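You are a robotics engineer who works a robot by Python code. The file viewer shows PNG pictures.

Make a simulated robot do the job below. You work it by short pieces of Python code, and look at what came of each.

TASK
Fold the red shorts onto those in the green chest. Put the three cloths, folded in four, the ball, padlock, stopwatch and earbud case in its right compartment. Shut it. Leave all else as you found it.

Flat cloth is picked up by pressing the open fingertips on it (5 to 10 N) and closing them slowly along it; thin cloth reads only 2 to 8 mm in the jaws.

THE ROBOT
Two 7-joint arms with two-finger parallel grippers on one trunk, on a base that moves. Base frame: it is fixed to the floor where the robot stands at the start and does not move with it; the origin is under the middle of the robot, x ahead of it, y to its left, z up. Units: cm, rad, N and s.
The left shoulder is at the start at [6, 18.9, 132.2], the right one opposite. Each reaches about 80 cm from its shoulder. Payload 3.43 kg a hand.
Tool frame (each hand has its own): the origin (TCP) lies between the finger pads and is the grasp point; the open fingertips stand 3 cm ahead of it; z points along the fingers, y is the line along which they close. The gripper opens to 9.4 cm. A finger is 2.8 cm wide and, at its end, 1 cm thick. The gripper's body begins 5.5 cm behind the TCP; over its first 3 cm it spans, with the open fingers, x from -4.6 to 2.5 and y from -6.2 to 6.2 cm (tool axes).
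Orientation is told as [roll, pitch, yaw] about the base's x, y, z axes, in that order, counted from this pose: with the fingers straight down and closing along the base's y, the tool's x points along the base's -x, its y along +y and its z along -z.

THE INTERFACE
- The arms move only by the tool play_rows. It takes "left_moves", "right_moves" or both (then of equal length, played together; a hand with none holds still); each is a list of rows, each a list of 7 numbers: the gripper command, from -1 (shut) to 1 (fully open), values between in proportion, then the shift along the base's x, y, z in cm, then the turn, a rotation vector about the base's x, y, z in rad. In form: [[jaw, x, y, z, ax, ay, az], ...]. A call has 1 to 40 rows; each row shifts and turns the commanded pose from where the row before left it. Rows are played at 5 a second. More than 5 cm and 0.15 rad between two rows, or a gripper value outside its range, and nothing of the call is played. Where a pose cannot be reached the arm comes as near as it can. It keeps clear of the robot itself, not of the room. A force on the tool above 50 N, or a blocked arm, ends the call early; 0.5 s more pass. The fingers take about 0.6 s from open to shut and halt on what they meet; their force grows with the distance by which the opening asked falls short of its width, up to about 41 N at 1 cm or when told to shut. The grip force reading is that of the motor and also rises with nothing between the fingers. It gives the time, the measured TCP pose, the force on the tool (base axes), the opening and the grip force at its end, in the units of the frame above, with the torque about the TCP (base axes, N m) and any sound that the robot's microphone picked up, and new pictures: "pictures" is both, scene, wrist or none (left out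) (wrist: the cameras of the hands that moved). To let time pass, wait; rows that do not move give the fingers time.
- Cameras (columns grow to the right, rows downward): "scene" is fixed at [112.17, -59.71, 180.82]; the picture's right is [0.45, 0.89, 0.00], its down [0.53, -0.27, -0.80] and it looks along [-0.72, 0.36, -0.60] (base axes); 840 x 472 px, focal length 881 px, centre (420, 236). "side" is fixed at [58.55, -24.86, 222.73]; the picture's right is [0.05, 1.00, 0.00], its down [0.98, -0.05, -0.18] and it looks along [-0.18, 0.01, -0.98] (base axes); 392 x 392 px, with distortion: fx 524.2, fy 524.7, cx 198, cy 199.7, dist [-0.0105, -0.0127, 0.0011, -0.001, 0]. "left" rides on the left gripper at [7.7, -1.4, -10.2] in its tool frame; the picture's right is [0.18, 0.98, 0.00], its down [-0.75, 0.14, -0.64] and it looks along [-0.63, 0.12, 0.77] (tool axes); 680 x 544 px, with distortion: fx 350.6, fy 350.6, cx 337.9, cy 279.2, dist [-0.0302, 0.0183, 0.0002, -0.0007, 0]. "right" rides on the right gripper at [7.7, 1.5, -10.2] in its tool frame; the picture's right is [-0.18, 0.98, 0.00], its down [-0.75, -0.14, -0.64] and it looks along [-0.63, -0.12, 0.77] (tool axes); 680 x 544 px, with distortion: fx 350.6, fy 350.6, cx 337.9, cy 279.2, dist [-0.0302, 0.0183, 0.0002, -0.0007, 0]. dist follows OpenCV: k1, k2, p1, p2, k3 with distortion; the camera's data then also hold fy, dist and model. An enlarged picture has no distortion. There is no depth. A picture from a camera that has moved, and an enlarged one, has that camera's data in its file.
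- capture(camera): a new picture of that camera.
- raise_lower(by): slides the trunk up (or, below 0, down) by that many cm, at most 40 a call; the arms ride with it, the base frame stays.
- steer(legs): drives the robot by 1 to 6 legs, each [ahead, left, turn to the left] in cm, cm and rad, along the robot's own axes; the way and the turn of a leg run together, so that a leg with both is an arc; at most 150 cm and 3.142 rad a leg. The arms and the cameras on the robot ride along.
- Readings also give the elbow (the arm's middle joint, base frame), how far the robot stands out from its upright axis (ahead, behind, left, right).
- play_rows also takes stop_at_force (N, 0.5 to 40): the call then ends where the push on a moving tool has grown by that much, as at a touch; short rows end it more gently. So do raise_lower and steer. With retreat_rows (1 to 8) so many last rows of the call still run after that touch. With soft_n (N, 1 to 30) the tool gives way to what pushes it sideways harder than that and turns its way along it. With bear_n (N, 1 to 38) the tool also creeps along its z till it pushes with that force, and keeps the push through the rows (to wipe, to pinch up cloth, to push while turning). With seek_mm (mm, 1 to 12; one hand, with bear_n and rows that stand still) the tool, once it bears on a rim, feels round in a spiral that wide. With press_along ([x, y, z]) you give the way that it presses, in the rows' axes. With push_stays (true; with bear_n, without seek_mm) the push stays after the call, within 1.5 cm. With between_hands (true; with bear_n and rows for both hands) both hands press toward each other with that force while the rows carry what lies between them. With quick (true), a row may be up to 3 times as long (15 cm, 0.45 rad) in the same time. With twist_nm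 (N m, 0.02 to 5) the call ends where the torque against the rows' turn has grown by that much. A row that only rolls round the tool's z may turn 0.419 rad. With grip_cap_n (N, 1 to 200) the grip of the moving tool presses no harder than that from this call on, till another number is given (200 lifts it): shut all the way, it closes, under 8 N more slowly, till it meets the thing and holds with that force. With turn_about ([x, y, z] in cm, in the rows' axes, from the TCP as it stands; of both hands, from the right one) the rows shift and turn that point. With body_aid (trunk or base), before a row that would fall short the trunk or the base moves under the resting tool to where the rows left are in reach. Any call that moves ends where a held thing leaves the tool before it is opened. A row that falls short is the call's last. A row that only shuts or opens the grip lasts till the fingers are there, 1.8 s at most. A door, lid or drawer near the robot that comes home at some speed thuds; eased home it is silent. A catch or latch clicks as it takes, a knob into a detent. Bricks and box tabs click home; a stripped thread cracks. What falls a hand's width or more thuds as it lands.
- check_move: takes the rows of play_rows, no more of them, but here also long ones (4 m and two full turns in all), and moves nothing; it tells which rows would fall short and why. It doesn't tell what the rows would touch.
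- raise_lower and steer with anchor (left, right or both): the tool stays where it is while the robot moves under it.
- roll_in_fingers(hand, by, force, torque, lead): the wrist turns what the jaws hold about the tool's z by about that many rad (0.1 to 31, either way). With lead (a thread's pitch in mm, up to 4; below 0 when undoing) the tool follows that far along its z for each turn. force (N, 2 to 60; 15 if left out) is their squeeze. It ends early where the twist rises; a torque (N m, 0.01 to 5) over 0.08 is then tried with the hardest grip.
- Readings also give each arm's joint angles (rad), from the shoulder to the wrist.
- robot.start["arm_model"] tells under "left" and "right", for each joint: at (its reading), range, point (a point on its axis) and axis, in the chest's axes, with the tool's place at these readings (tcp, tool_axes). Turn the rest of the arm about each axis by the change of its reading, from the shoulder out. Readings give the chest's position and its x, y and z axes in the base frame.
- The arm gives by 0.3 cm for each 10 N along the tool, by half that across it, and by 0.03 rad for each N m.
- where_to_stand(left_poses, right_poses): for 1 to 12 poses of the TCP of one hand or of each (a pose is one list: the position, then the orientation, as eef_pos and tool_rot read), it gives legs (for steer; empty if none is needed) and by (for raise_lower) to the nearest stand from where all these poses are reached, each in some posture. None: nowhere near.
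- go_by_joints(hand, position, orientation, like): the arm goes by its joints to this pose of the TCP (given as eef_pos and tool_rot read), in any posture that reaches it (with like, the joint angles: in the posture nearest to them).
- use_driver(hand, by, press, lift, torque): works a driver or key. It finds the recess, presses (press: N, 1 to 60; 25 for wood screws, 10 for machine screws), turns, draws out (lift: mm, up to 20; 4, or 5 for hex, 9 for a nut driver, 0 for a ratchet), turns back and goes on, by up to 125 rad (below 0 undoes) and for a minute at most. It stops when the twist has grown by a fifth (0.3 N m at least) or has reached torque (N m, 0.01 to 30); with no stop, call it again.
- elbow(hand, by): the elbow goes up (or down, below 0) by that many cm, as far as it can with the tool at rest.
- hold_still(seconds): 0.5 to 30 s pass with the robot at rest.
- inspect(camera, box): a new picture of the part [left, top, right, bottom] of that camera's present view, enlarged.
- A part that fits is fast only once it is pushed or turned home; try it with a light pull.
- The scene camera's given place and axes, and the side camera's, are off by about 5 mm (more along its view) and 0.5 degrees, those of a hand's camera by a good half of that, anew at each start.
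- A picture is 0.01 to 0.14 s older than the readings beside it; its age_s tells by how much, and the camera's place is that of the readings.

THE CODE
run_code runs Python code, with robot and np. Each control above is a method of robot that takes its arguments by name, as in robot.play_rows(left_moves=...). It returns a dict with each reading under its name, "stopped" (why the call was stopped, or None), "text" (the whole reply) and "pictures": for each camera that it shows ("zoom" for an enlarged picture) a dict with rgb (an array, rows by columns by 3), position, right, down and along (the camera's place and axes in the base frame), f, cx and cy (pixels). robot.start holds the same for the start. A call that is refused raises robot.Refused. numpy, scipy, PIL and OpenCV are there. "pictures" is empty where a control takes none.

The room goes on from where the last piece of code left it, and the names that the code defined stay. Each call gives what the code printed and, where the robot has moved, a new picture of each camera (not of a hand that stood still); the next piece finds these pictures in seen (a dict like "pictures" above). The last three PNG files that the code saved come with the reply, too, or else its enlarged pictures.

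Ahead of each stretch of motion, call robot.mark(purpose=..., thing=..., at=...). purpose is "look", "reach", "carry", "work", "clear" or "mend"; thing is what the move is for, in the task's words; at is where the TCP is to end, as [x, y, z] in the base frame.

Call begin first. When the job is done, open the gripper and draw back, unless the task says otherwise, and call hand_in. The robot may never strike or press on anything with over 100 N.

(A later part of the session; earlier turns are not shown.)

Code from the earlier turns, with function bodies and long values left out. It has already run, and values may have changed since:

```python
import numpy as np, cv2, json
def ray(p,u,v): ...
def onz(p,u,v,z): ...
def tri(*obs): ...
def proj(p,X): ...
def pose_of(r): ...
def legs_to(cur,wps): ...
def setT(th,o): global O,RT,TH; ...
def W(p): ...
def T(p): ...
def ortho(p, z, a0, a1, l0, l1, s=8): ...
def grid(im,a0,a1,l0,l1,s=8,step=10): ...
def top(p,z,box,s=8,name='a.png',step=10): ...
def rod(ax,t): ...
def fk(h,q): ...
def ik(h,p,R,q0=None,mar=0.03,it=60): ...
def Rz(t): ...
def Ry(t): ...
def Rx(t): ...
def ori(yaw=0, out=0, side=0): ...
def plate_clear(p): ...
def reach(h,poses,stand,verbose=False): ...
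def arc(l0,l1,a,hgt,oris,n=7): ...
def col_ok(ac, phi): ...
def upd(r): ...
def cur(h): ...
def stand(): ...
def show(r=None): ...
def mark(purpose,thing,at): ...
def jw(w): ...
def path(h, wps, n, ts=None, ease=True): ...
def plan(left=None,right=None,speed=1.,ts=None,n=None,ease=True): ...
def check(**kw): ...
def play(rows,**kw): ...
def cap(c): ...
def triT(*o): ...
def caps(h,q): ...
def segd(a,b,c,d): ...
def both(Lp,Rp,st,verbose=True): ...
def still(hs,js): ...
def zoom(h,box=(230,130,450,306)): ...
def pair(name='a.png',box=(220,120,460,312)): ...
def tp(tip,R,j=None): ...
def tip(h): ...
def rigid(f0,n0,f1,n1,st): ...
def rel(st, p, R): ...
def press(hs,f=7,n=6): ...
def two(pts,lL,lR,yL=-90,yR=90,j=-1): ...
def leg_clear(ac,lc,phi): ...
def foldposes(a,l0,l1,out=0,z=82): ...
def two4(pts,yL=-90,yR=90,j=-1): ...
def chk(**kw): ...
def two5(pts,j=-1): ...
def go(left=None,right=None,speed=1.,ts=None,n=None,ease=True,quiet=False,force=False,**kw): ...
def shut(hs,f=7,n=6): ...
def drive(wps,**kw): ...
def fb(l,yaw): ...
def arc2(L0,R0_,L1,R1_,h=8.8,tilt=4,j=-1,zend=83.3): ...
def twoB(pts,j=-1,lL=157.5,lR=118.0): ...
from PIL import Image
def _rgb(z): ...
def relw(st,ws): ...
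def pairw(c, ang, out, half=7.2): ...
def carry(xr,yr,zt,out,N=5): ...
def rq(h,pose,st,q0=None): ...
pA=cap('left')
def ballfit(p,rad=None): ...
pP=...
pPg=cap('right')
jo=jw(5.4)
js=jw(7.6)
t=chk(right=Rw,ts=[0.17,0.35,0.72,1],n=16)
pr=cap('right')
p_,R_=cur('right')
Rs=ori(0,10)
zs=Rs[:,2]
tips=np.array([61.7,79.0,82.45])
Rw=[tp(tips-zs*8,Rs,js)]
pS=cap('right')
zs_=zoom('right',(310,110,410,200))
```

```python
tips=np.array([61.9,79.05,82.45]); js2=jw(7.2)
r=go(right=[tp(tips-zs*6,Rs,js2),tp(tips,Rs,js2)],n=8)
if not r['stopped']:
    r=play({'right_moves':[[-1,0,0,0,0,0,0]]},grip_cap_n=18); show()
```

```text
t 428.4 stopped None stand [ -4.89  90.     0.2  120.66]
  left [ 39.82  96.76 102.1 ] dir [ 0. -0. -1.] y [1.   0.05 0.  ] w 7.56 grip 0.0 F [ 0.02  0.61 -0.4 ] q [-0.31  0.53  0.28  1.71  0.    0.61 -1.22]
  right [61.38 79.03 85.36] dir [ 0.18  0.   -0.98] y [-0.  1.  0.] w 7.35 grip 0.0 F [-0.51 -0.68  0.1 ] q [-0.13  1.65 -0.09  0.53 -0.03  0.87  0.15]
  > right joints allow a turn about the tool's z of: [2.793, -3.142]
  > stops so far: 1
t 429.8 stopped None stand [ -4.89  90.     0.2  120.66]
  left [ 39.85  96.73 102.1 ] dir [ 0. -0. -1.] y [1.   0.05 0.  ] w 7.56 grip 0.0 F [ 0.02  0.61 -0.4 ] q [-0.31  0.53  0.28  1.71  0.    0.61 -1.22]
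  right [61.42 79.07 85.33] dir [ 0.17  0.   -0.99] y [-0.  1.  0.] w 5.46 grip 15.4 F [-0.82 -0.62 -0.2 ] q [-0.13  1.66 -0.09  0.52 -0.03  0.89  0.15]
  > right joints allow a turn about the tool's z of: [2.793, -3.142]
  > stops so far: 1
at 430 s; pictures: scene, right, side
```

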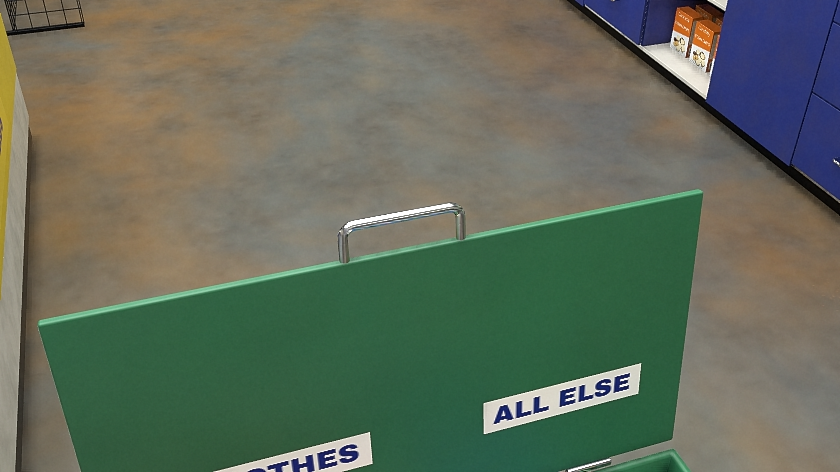

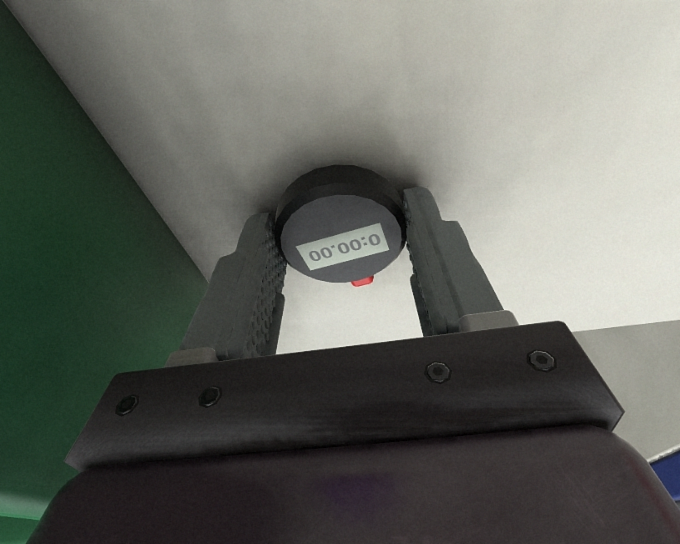

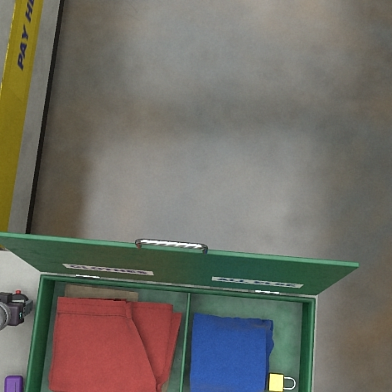

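```python
pSg=cap('right'); pw,Rw0=cur('right')
Cw=T(onz(pSg,343,236,83.55)); watch_in=Rw0.T@(Cw-[0,0,0.8]-pw); print(Cw,watch_in)
je=jw(7.7)
Rw=[([59.5,79,94],ori(0,11),-1),([56,72,100.5],ori(-25,9,-3),-1),([52,60,101.5],ori(-65,3,-8),-1),([51,52,101.5],ori(-90,0,-10),-1)]
Lw=[([39.9,96.5,102],ori(-87,0),je),([40,94,101.7],ori(-87,0),je),([40.5,84,99],ori(-86,0),je),([40.7,77.4,95.5],ori(-85.5,0),je)]
t=chk(left=Lw,right=Rw,ts=[0.2,0.42,0.73,1],n=18); print(t)
both([w[:2] for w in Lw],[w[:2] for w in Rw],tuple(stand()))
if 'every row' in t:
    mark('reach','earbud case',[40.7,77.3,85.7])
    r=go(left=Lw,right=Rw,ts=[0.2,0.42,0.73,1],n=18)
    pE=cap('left'); top(pE,83.2,(33,48,68,84),36,'/tmp/a.png',2)
```

```text
[61.6  79.38 83.55] [0.26 0.31 2.57]
every row is in reach
[ 39.9  96.5 102. ] [59.5 79.  94. ] err 0.00 0.01 plate 21.1 29.0 arms 10.6 [-0.31  0.55  0.27  1.7  -0.    0.62 -1.21] [-0.14  1.22  0.06  0.91 -0.04  0.75  0.17]
[ 40.   94.  101.7] [ 56.   72.  100.5] err 0.00 0.00 plate 21.0 31.3 arms 11.8 [-0.37  0.58  0.26  1.66 -0.    0.64 -1.15] [-0.03  0.94  0.13  1.17 -0.08  0.75  0.52]
[40.5 84.  99. ] [ 52.   60.  101.5] err 0.00 0.01 plate 21.7 33.1 arms 9.9 [-0.57  0.78  0.21  1.43 -0.    0.71 -0.94] [ 0.17  0.87  0.15  1.24 -0.18  0.81  1.08]
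[40.7 77.4 95.5] [ 51.   52.  101.5] err 0.02 0.03 plate 21.3 33.4 arms 12.0 [-0.68  0.99  0.16  1.21 -0.    0.78 -0.82] [ 0.31  0.94  0.12  1.14 -0.21  0.9   1.4 ]
t 434.3 stopped None stand [ -4.89  90.     0.2  120.67]
  left [40.65 77.32 95.46] dir [ 0. -0. -1.] y [1.   0.08 0.  ] w 7.56 grip 0.1 F [-0.25  0.37  0.  ] q [-0.68  0.97  0.17  1.22 -0.    0.77 -0.82]
  right [ 51.05  51.96 101.57] dir [-0.   -0.17 -0.99] y [ 1. -0. -0.] w 5.46 grip 15.2 F [-0.72 -0.61 -0.5 ] q [ 0.31  0.92  0.13  1.15 -0.21  0.9   1.4 ]
  > left joints allow a turn about the tool's z of: [2.094, -3.84]
  > right joints allow a turn about the tool's z of: [1.571, -4.363]
  > stops so far: 1
at 434 s; pictures: scene, right, left, side, a.png
```

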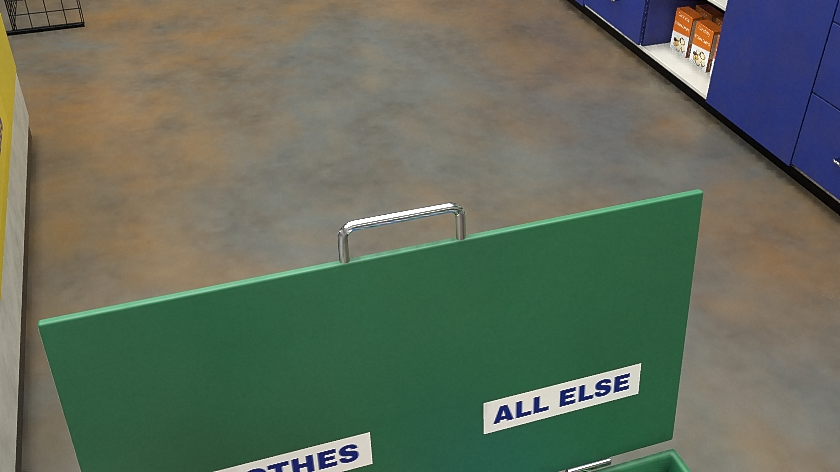

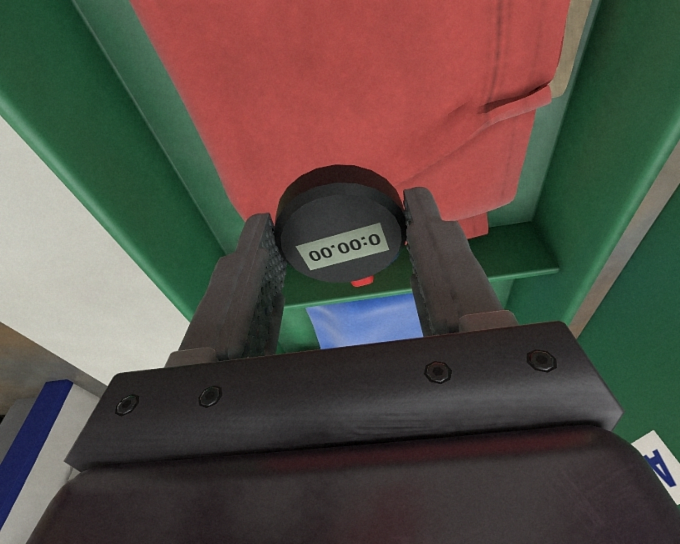

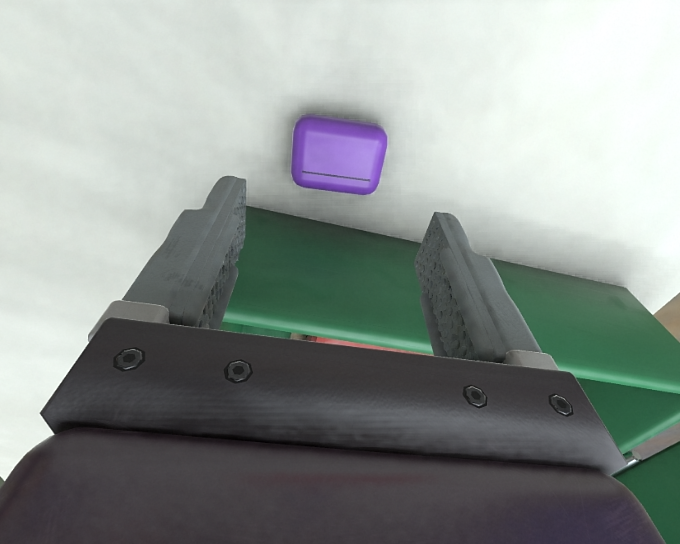

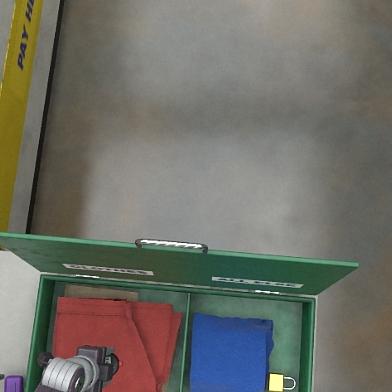

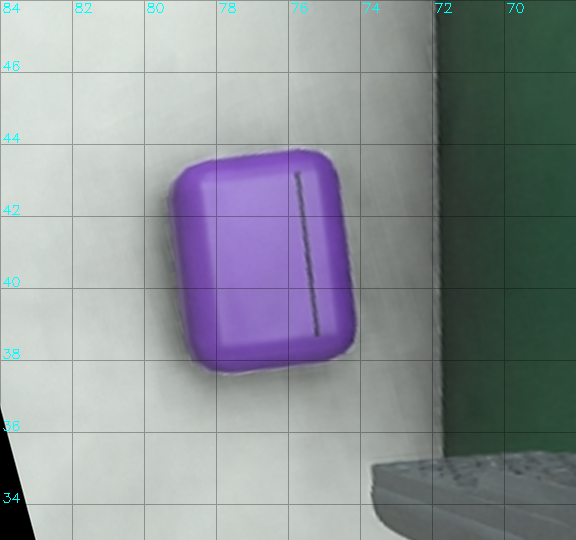

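```python
Re=ori(-82.5,0)
r=go(left=[([40.75,77.2,90],Re,je),([40.75,77.2,85.65],Re,je)],n=6)
if not r['stopped']:
    r=play({'left_moves':[[-1,0,0,0,0,0,0]]},grip_cap_n=18); show()
```

```text
t 435.9 stopped None stand [ -4.89  90.     0.2  120.67]
  left [40.76 77.18 85.57] dir [-0.    0.01 -1.  ] y [ 0.99  0.13 -0.  ] w 7.56 grip 0.0 F [-0.52  0.13 -0.5 ] q [-0.68  1.22  0.19  1.05 -0.    0.68 -0.76]
  right [ 51.05  51.96 101.56] dir [-0.   -0.17 -0.99] y [ 1. -0. -0.] w 5.46 grip 15.0 F [-0.76 -0.31 -0.7 ] q [ 0.31  0.92  0.13  1.15 -0.21  0.9   1.4 ]
  > left joints allow a turn about the tool's z of: [2.269, -3.665]
  > stops so far: 1
t 437.4 stopped None stand [ -4.89  90.     0.2  120.67]
  left [40.76 77.23 85.65] dir [-0.  0. -1.] y [ 0.99  0.13 -0.  ] w 5.91 grip 15.6 F [-0.42  0.14  0.  ] q [-0.68  1.22  0.19  1.06  0.    0.68 -0.77]
  right [ 51.04  51.95 101.56] dir [-0.   -0.17 -0.99] y [ 1. -0. -0.] w 5.46 grip 15.3 F [-0.94 -0.53 -0.7 ] q [ 0.31  0.92  0.13  1.15 -0.21  0.9   1.4 ]
  > left joints allow a turn about the tool's z of: [2.269, -3.665]
  > stops so far: 1
at 437 s; pictures: scene, left, side
```

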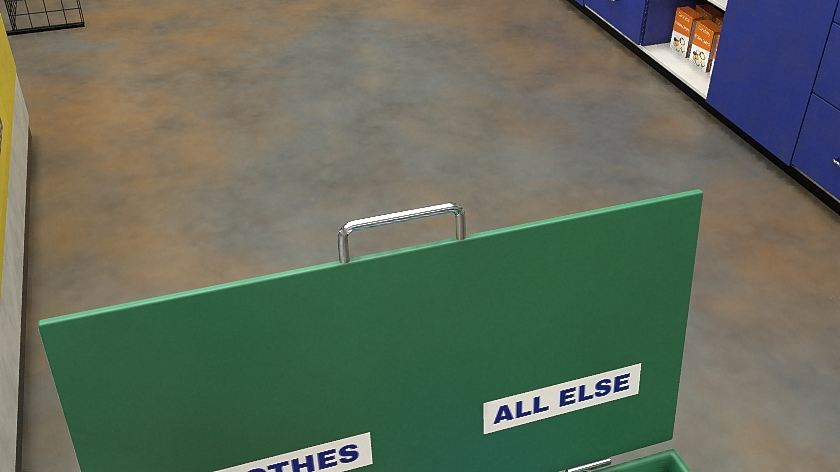

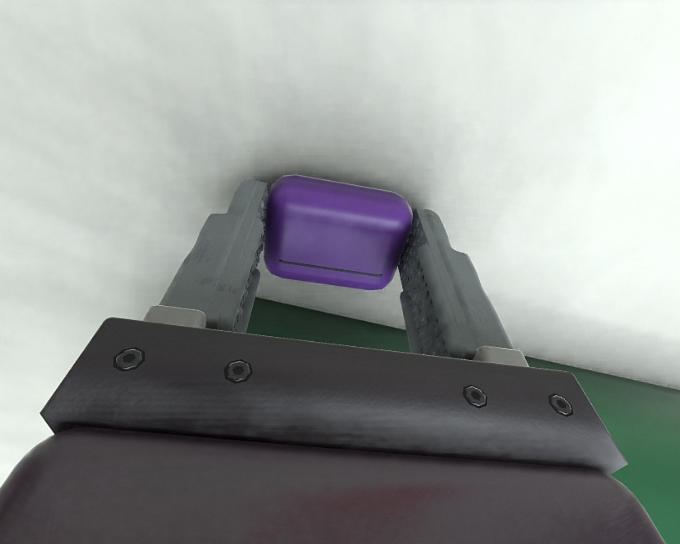

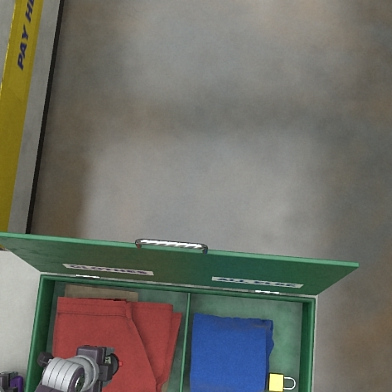

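```python
Lw=[([40.6,77.8,91],ori(-82,0),-1),([40.2,81,98],ori(-60,0),-1),([39.5,88,100.5],ori(0,0),-1)]
t=chk(left=Lw,ts=[0.2,0.45,1],n=15); print(t)
if 'every row' in t:
    mark('carry','stopwatch',[55.6,10,86.4])
    r=go(left=Lw,ts=[0.2,0.45,1],n=15)
    r=drive([(-4.5,36,0)])
    Rq=ori(-90,0,-10)
    print(chk(right=[tp([55.6,9.5,94],Rq,-1),tp([55.6,9.5,83.0],Rq,-1)]))
```

```text
every row is in reach
t 440.7 stopped None stand [ -4.89  90.     0.2  120.67]
  left [ 39.52  87.95 100.5 ] dir [-0.  0. -1.] y [-0.  1.  0.] w 5.91 grip 15.9 F [-0.21  0.07 -0.9 ] q [-0.5   0.63  0.29  1.54 -0.    0.67  0.5 ]
  right [ 51.04  51.95 101.56] dir [-0.   -0.17 -0.99] y [ 1. -0. -0.] w 5.46 grip 15.2 F [-0.92 -0.63 -0.5 ] q [ 0.31  0.92  0.13  1.15 -0.21  0.9   1.4 ]
  > left joints allow a turn about the tool's z of: [3.491, -2.443]
  > stops so far: 1
t 443.7 stopped None stand [ -4.43  36.03   0.08 120.67]
  left [ 39.96  33.62 100.5 ] dir [-0.  0. -1.] y [0.01 1.   0.  ] w 5.91 grip 16.0 F [-0.34  0.26 -0.7 ] q [-0.5   0.63  0.29  1.55  0.    0.67  0.5 ]
  right [ 51.33  -2.4  101.51] dir [-0.   -0.17 -0.99] y [ 1.   -0.01 -0.  ] w 5.46 grip 14.5 F [-0.74 -0.51 -0.2 ] q [ 0.3   0.92  0.13  1.15 -0.21  0.9   1.4 ]
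  > stops so far: 1
every row is in reach
at 444 s; pictures: scene, right, left, side
```

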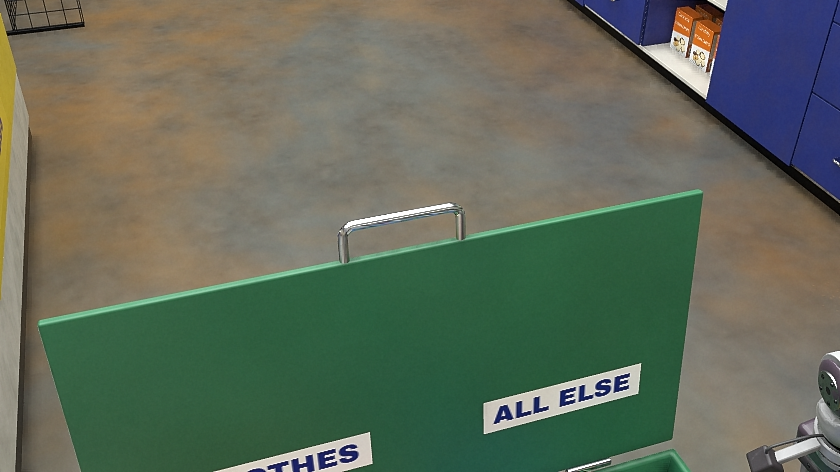

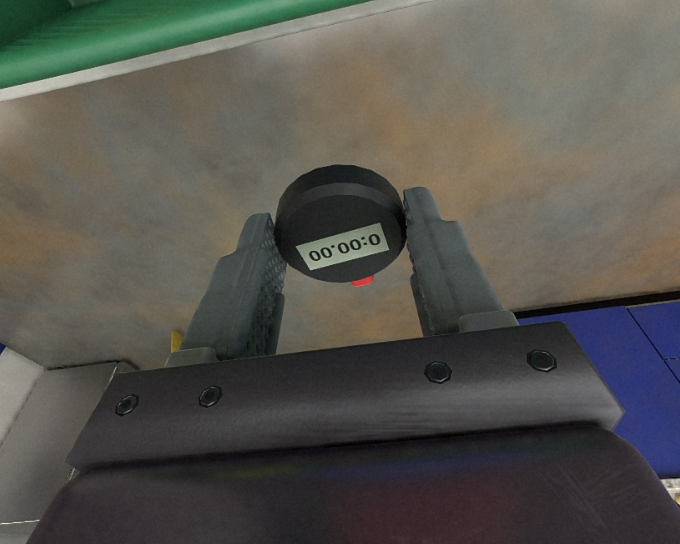

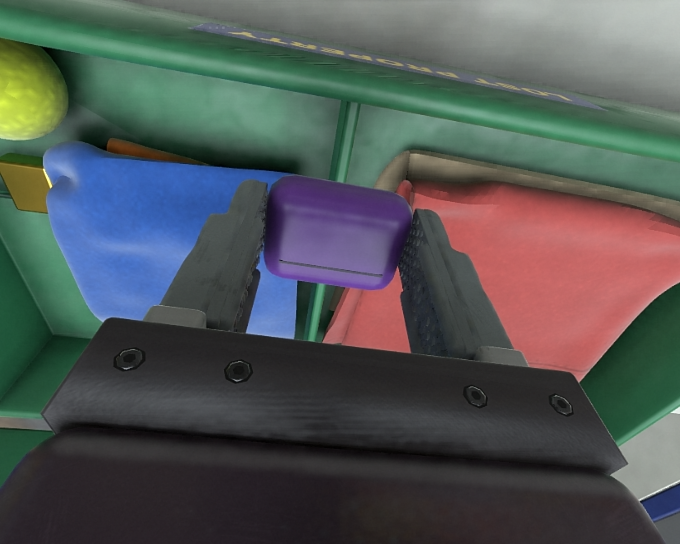

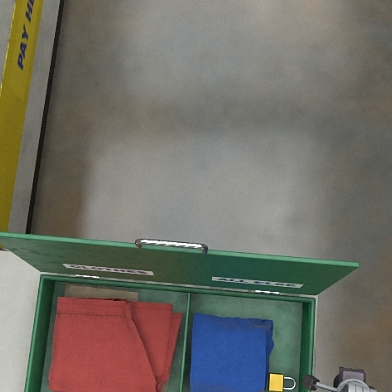

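```python
Rq=ori(-90,0,-10)
r=go(right=[tp([54,4.5,97.6],Rq,-1),tp([55.8,9.3,94.5],Rq,-1)],n=7)
pr=cap('right'); top(pr,82.9,(42,72,0,22),26,'/tmp/a.png',2)
pz=robot.inspect(camera='side',box=[230,290,332,392])['pictures']['zoom']; top(pz,83,(42,72,0,22),26,'/tmp/b.png',2)
p_,R_=cur('right'); print('watch centre',p_+R_@watch_in)
```

```text
t 446.3 stopped None stand [ -4.62  36.29   0.02 120.65]
  left [ 39.96  33.83 100.52] dir [-0.  0. -1.] y [0.01 1.   0.  ] w 5.91 grip 15.7 F [-0.35  0.35 -0.6 ] q [-0.51  0.63  0.29  1.54 -0.    0.67  0.5 ]
  right [55.75  9.82 97.54] dir [ 0.   -0.18 -0.98] y [1. 0. 0.] w 5.46 grip 15.0 F [-0.64 -0.49 -0.3 ] q [ 0.07  1.08  0.11  1.   -0.22  0.95  1.63]
  > right joints allow a turn about the tool's z of: [1.396, -4.538]
  > stops so far: 1
watch centre [56.06  9.62 94.96]
at 446 s; pictures: scene, right, side, a.png, b.png
```

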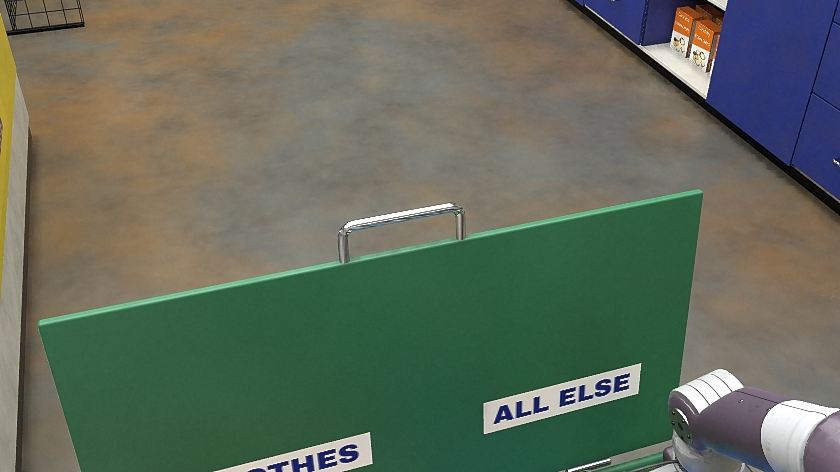

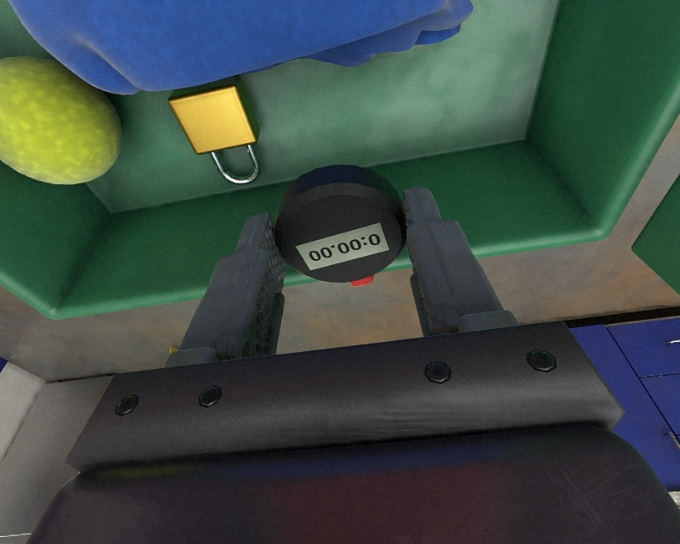

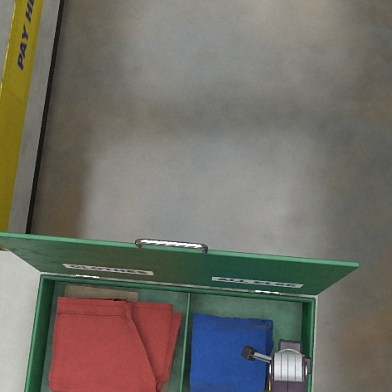

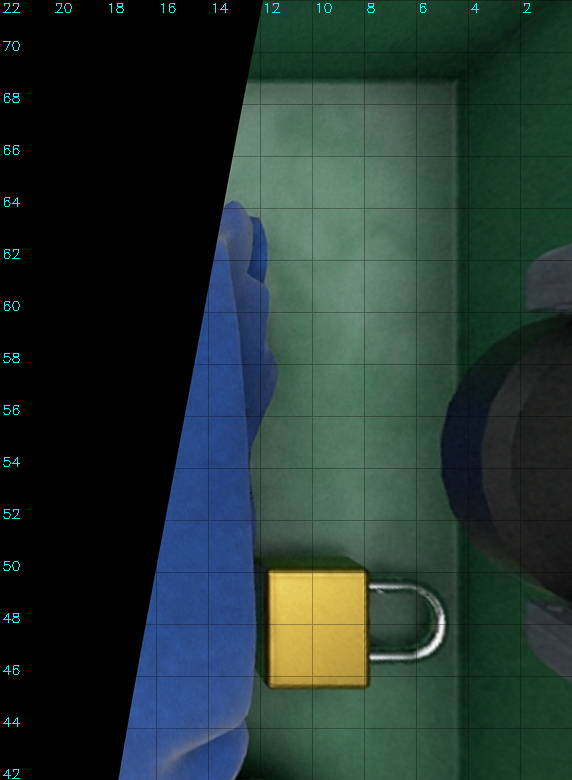

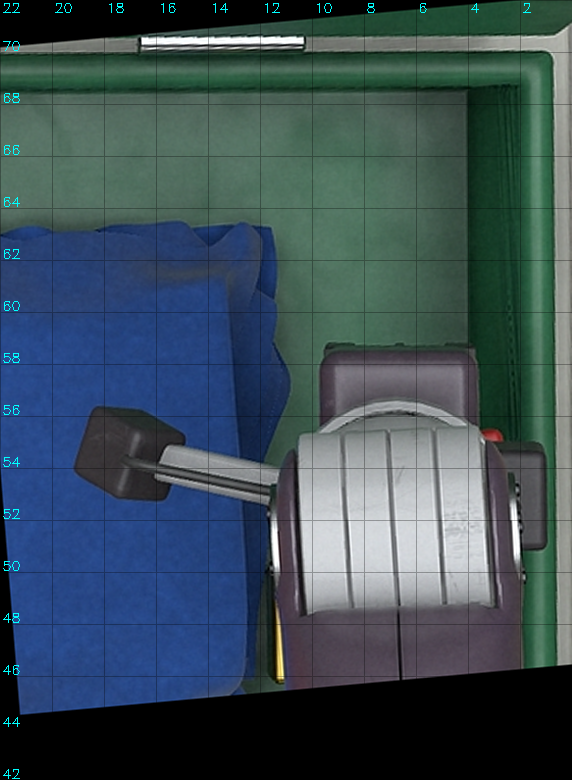

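```python
r=go(right=[([55.55,9.15,93],Rq,-1),([55.55,9.05,87.6],Rq,-1)],n=6)
if not r['stopped']:
    r=go(right=[([55.55,9.05,86.0],Rq,-1)],n=5,ease=False,stop_at_force=3)
```

```text
t 447.8 stopped None stand [ -4.62  36.29   0.02 120.65]
  left [ 39.96  33.82 100.53] dir [-0.  0. -1.] y [0.01 1.   0.  ] w 5.91 grip 15.8 F [-0.34  0.26 -0.6 ] q [-0.51  0.63  0.29  1.55 -0.    0.67  0.5 ]
  right [55.6   9.06 87.56] dir [ 0.   -0.17 -0.99] y [1. 0. 0.] w 5.46 grip 15.3 F [-0.54 -0.48 -0.2 ] q [ 0.09  1.31  0.13  0.86 -0.23  0.84  1.64]
  > right joints allow a turn about the tool's z of: [1.396, -4.538]
  > stops so far: 1
t 449.4 stopped stopped in row 5 (right hand): the force on the tool changed by as much as was asked; the commanded pose now lies on the row's line, as far along as the tool got stand [ -4.62  36.29   0.02 120.65]
  left [ 39.97  33.83 100.52] dir [-0.  0. -1.] y [0.01 1.   0.  ] w 5.91 grip 15.9 F [-0.25  0.37 -0.6 ] q [-0.51  0.63  0.29  1.54 -0.    0.67  0.5 ]
  right [55.57  8.99 86.6 ] dir [-0.   -0.17 -0.99] y [ 1. -0.  0.] w 5.46 grip 15.4 F [-0.5  -0.07  1.  ] q [ 0.09  1.34  0.13  0.83 -0.23  0.83  1.65]
  > right joints allow a turn about the tool's z of: [1.396, -4.538]
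  > stops so far: 1
  > stopped in row 5 (right hand): the force on the tool changed by as much as was asked; the commanded pose now lies on the row's line, as far along as the tool got
at 449 s; pictures: scene, right, side
```

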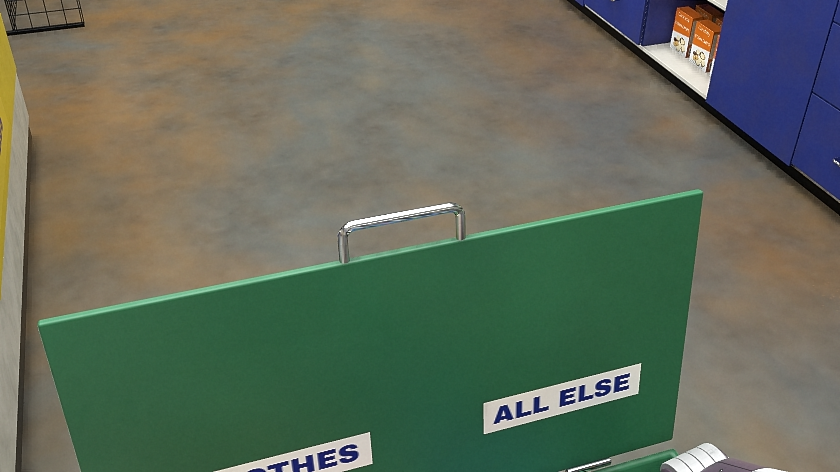

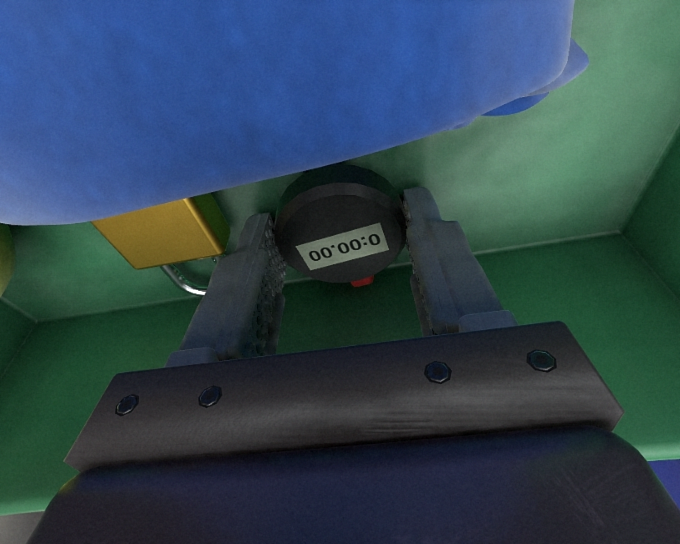

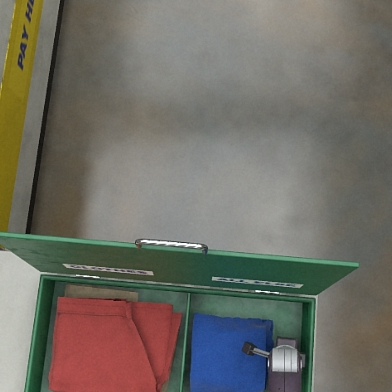

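```python
mark('clear','stopwatch',[57,8,108])
jo=jw(6.5)
r=play({'right_moves':[[jo,0,0,0,0,0,0]]})
Rw=[([55.55,9.3,92],Rq,jo),([55.6,9.4,98],ori(-90,4,-9),jo),([57,8,108],ori(-90,25,-2),jw(4))]
Lw=[([39.9,33.5,100.5],ori(0,0),-1),([39.7,31.5,100],ori(0,0),-1),([39.3,25.6,96],ori(0,0),-1)]
t=chk(left=Lw,right=Rw,ts=[0.28,0.53,1],n=11); print(t)
both([w[:2] for w in Lw],[w[:2] for w in Rw],tuple(stand()))
if 'every row' in t:
    mark('carry','earbud case',[39.3,25.6,86.9])
    r=go(left=Lw,right=Rw,ts=[0.28,0.53,1],n=11)
    pl=cap('left'); top(pl,86.5,(32,48,8,38),26,'/tmp/a.png',2)
```

```text
every row is in reach
[ 39.9  33.5 100.5] [55.55  9.3  92.  ] err 0.01 0.01 plate 17.1 31.2 arms 10.3 [-0.51  0.66  0.29  1.52 -0.    0.68  0.51] [ 0.09  1.22  0.13  0.9  -0.22  0.89  1.63]
[ 39.7  31.5 100. ] [55.6  9.4 98. ] err 0.00 0.01 plate 17.0 32.2 arms 9.6 [-0.56  0.69  0.28  1.48 -0.    0.7   0.56] [ 0.09  1.02  0.16  1.05 -0.2   0.84  1.6 ]
[39.3 25.6 96. ] [ 57   8 108] err 0.01 0.01 plate 17.4 33.5 arms 9.2 [-0.66  0.87  0.25  1.31 -0.    0.71  0.66] [0.19 0.66 0.24 1.33 0.1  0.48 1.3 ]
t 453.4 stopped None stand [ -4.62  36.29   0.02 120.65]
  left [39.32 25.56 95.98] dir [ 0. -0. -1.] y [-0.01  1.   -0.  ] w 5.91 grip 16.6 F [-0.14  0.28 -0.7 ] q [-0.66  0.85  0.26  1.34  0.    0.69  0.66]
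  right [ 57.02   7.94 108.05] dir [ 0.42 -0.04 -0.91] y [0.91 0.02 0.42] w 4.05 grip 0.0 F [-0.58 -0.89  0.  ] q [0.18 0.63 0.26 1.34 0.09 0.47 1.32]
  > left joints allow a turn about the tool's z of: [3.665, -2.269]
  > right joints allow a turn about the tool's z of: [1.571, -4.189]
  > stops so far: 1
at 453 s; pictures: scene, right, left, side, a.png
```

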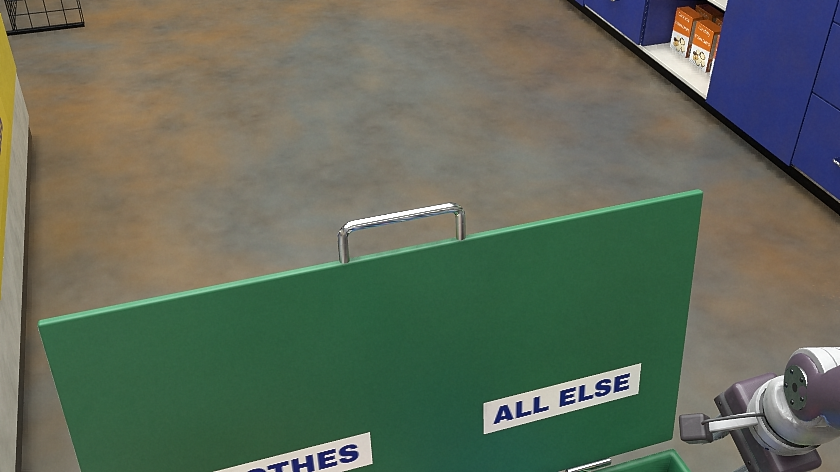

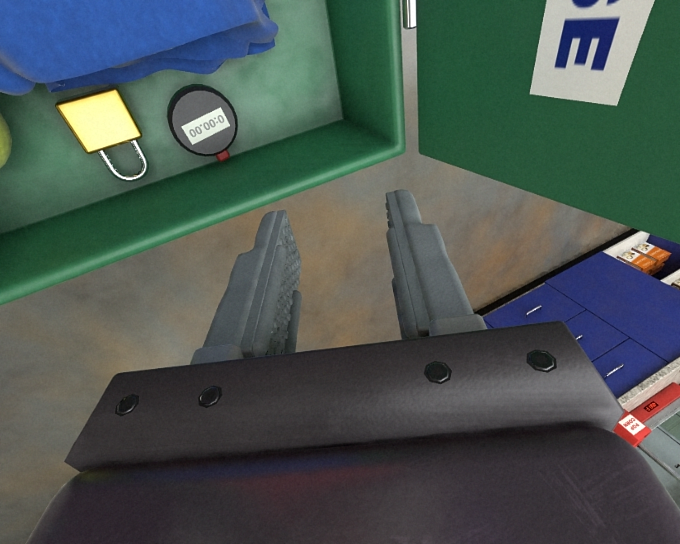

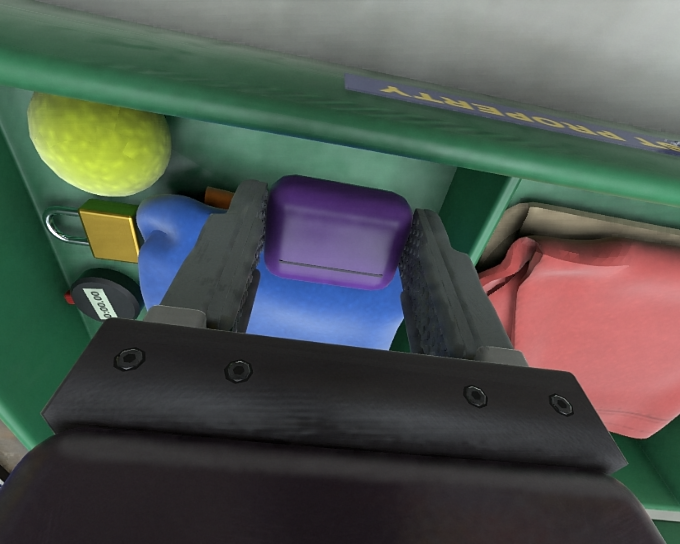

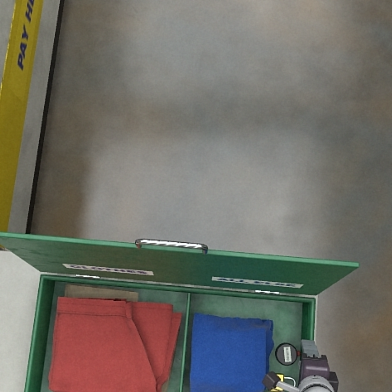

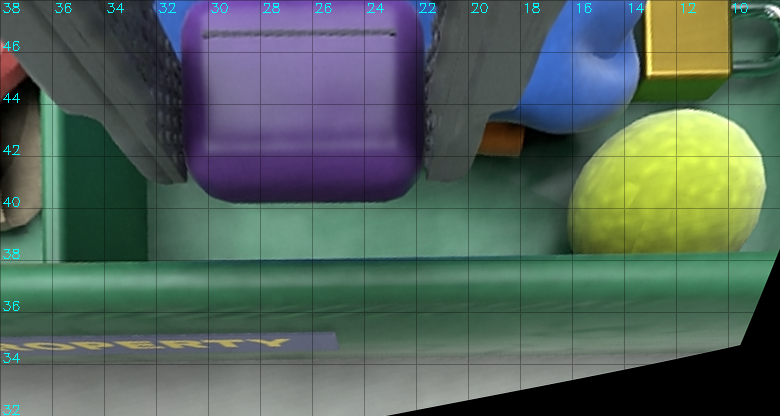

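```python
Rq=ori(0,0)
r=go(left=[([39.35,25.6,87.8],Rq,-1)],n=5)
if not r['stopped']:
    r=go(left=[([39.35,25.6,86.2],Rq,-1)],n=5,ease=False,stop_at_force=3)
# the handle, from the two fixed cameras
ps=cap('scene'); zsx=robot.inspect(camera='scene',box=[320,185,490,280])['pictures']['zoom']; zsd=robot.inspect(camera='side',box=[125,205,220,300])['pictures']['zoom']
Image.fromarray(zsx['rgb']).save('/tmp/a.png'); Image.fromarray(zsd['rgb']).resize((784,784),Image.BICUBIC).save('/tmp/b.png')
```

```text
t 454.9 stopped None stand [ -4.62  36.29   0.02 120.65]
  left [39.31 25.58 87.8 ] dir [ 0. -0. -1.] y [0. 1. 0.] w 5.91 grip 16.4 F [-0.32  0.16 -0.7 ] q [-0.66  1.03  0.3   1.23 -0.    0.58  0.66]
  right [ 57.01   7.92 108.04] dir [ 0.42 -0.04 -0.91] y [0.91 0.02 0.42] w 4.05 grip 0.1 F [-0.41 -0.66  0.2 ] q [0.18 0.63 0.26 1.34 0.08 0.47 1.32]
  > left joints allow a turn about the tool's z of: [3.665, -2.269]
  > stops so far: 1
t 456.4 stopped stopped in row 5 (left hand): the force on the tool changed by as much as was asked; the commanded pose now lies on the row's line, as far along as the tool got stand [ -4.62  36.29   0.02 120.65]
  left [39.37 25.61 86.88] dir [ 0. -0. -1.] y [ 0.  1. -0.] w 5.91 grip 16.1 F [-0.13  0.18  0.1 ] q [-0.66  1.06  0.3   1.21  0.    0.57  0.66]
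  right [ 57.03   7.93 108.03] dir [ 0.42 -0.04 -0.91] y [0.91 0.02 0.42] w 4.05 grip 0.1 F [-0.47 -0.27 -0.2 ] q [0.18 0.64 0.26 1.34 0.08 0.47 1.32]
  > left joints allow a turn about the tool's z of: [3.665, -2.269]
  > stops so far: 1
  > stopped in row 5 (left hand): the force on the tool changed by as much as was asked; the commanded pose now lies on the row's line, as far along as the tool got
at 456 s; pictures: scene, left, side, a.png, b.png
```

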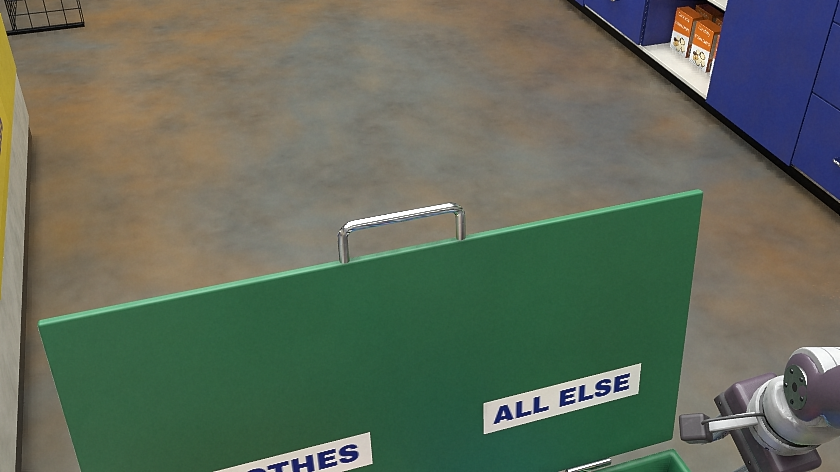

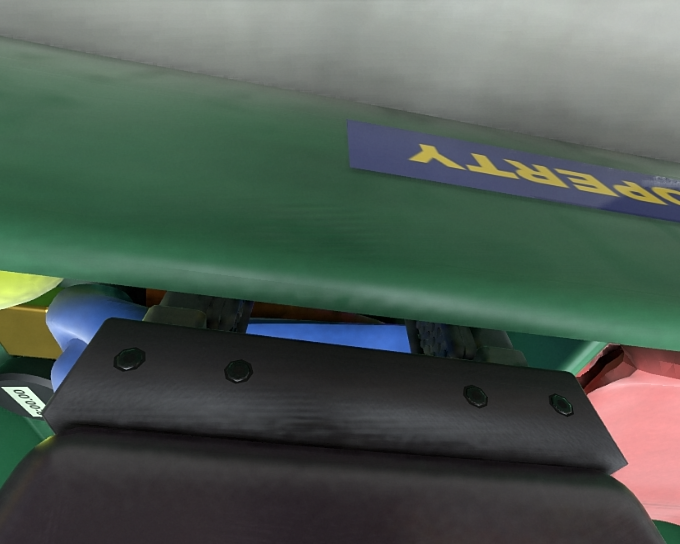

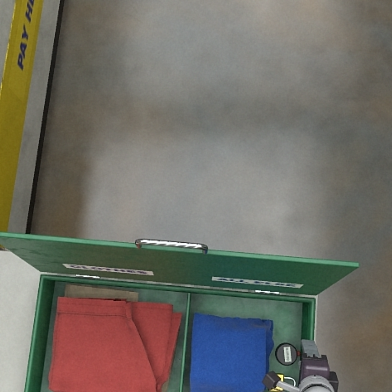

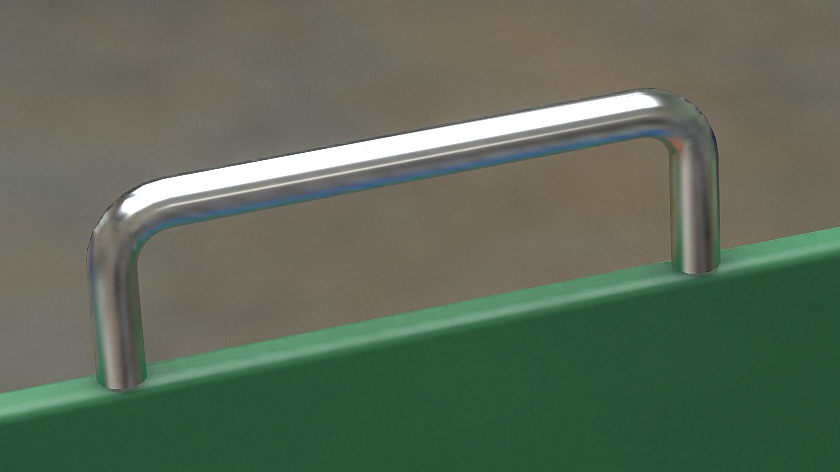

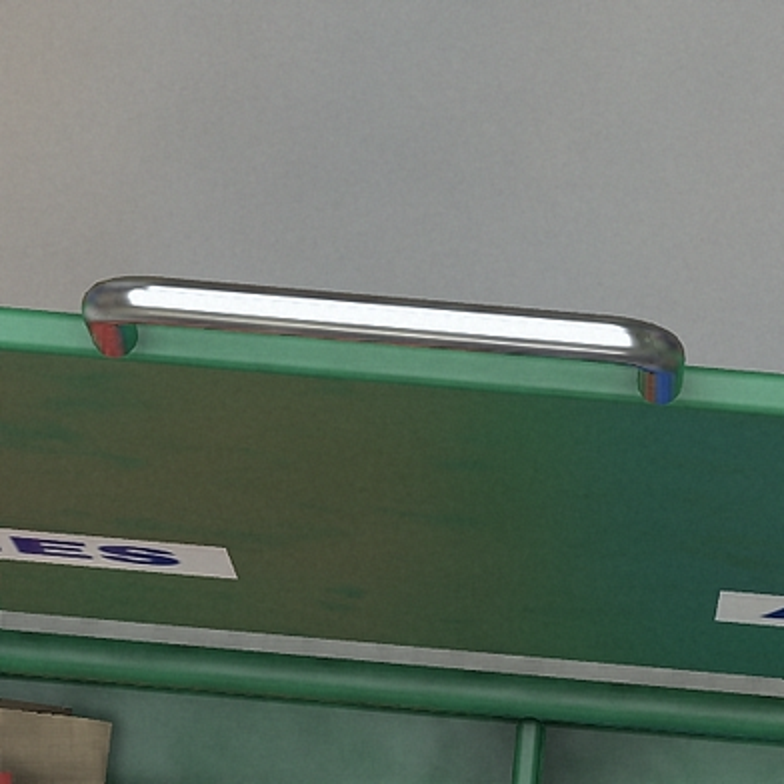

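```python
k=zsd['rgb'].shape[0]/784
fl=triT((zsx,122,378),(zsd,115*k,337*k)); fr=triT((zsx,696,263),(zsd,659*k,383*k))
bl=triT((zsx,110,212),(zsd,108*k,297*k)); br=triT((zsx,693,105),(zsd,662*k,343*k))
print('feet',fl,fr); print('bar ends',bl,br)
ps=cap('scene'); pz=cap('side')
print('hinge R',triT((ps,589,465),(pz,267,292.5)))
zh=robot.inspect(camera='scene',box=[540,420,640,472])['pictures']['zoom']; zh2=robot.inspect(camera='side',box=[235,260,305,330])['pictures']['zoom']
Image.fromarray(zh['rgb']).save('/tmp/a.png'); Image.fromarray(zh2['rgb']).resize((784,784),Image.BICUBIC).save('/tmp/b.png')
```

```text
feet (array([ 75.81,  43.42, 127.82]), [0.52, 0.52]) (array([ 75.91,  31.37, 127.73]), [0.46, 0.46])
bar ends (array([ 76.36,  43.28, 131.45]), [0.57, 0.57]) (array([ 76.45,  31.37, 131.3 ]), [0.43, 0.43])
hinge R (array([70.34, 15.23, 92.51]), [0.57, 0.57])
at 456 s; pictures: a.png, b.png
```

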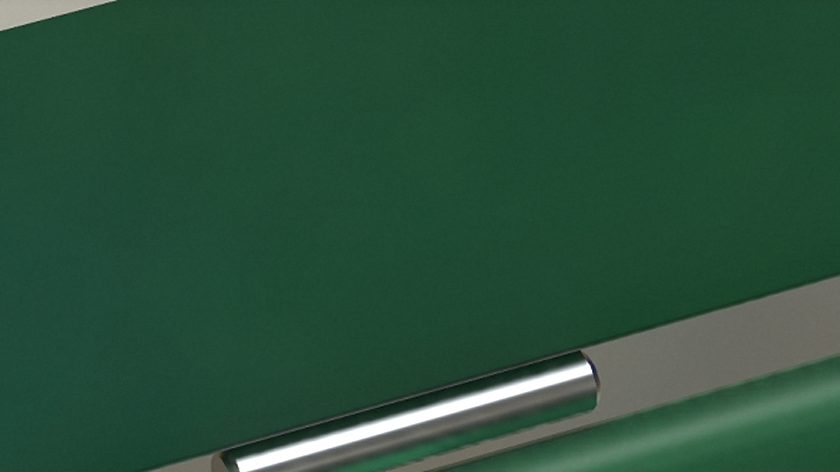

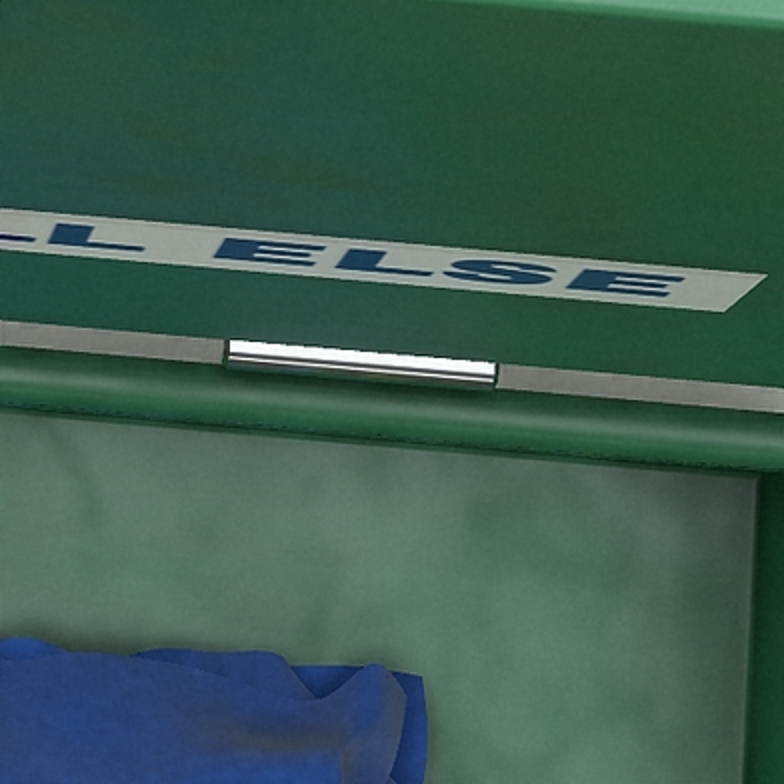

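```python
pH=cap('right')
zh=zoom('right',(370,0,450,64)); Image.fromarray(_rgb(zh)).save('/tmp/a.png')
Image.fromarray(pS['rgb'][310:375,100:180]).resize((800,650),Image.BICUBIC).save('/tmp/b.png')
def azline(p,u,v):
    o,d=ray(p,u,v); o=T(o); d=RT.T@d; return o[[0,2]],d[[0,2]]/np.linalg.norm(d[[0,2]])
def azx(*obs):
    A=np.zeros((2,2));b=np.zeros(2);L=[]
    for ob in obs:
        o,d=azline(*ob);M=np.eye(2)-np.outer(d,d);A+=M;b+=M@o;L.append((o,d))
    X=np.linalg.solve(A,b);return X.round(2),[round(float(d[0]*(X-o)[1]-d[1]*(X-o)[0]),2) for o,d in L]
print(azx((pH,409,20),(pS,139,344)))
print(azx((pH,409,20),(pS,139,344),(zh2,362*k,362*k)))
print(azx((pH,409,20),(pS,139,344),(zh2,362*k,362*k),(ps,589,465)))
for ft,tp_ in [((167,186),(151,260)),((484,205),(542,260))]:
    F=T(onz(pA,*ft,82.0)); o,d=ray(pA,*tp_); o=T(o); d=RT.T@d; t=np.dot(F[:2]-o[:2],d[:2])/np.dot(d[:2],d[:2]); print(F.round(1),(o+d*t).round(1))
```

```text
(array([70.24, 93.14]), [-0.0, 0.0])
(array([70.13, 93.24]), [-0.04, 0.02, 0.02])
(array([70.12, 93.23]), [-0.05, 0.01, 0.01, 0.04])
[34.9 70.7 82. ] [35.  70.7 92.7]
[69.3 71.1 82. ] [69.3 71.1 92.6]
at 456 s; pictures: a.png, b.png
```

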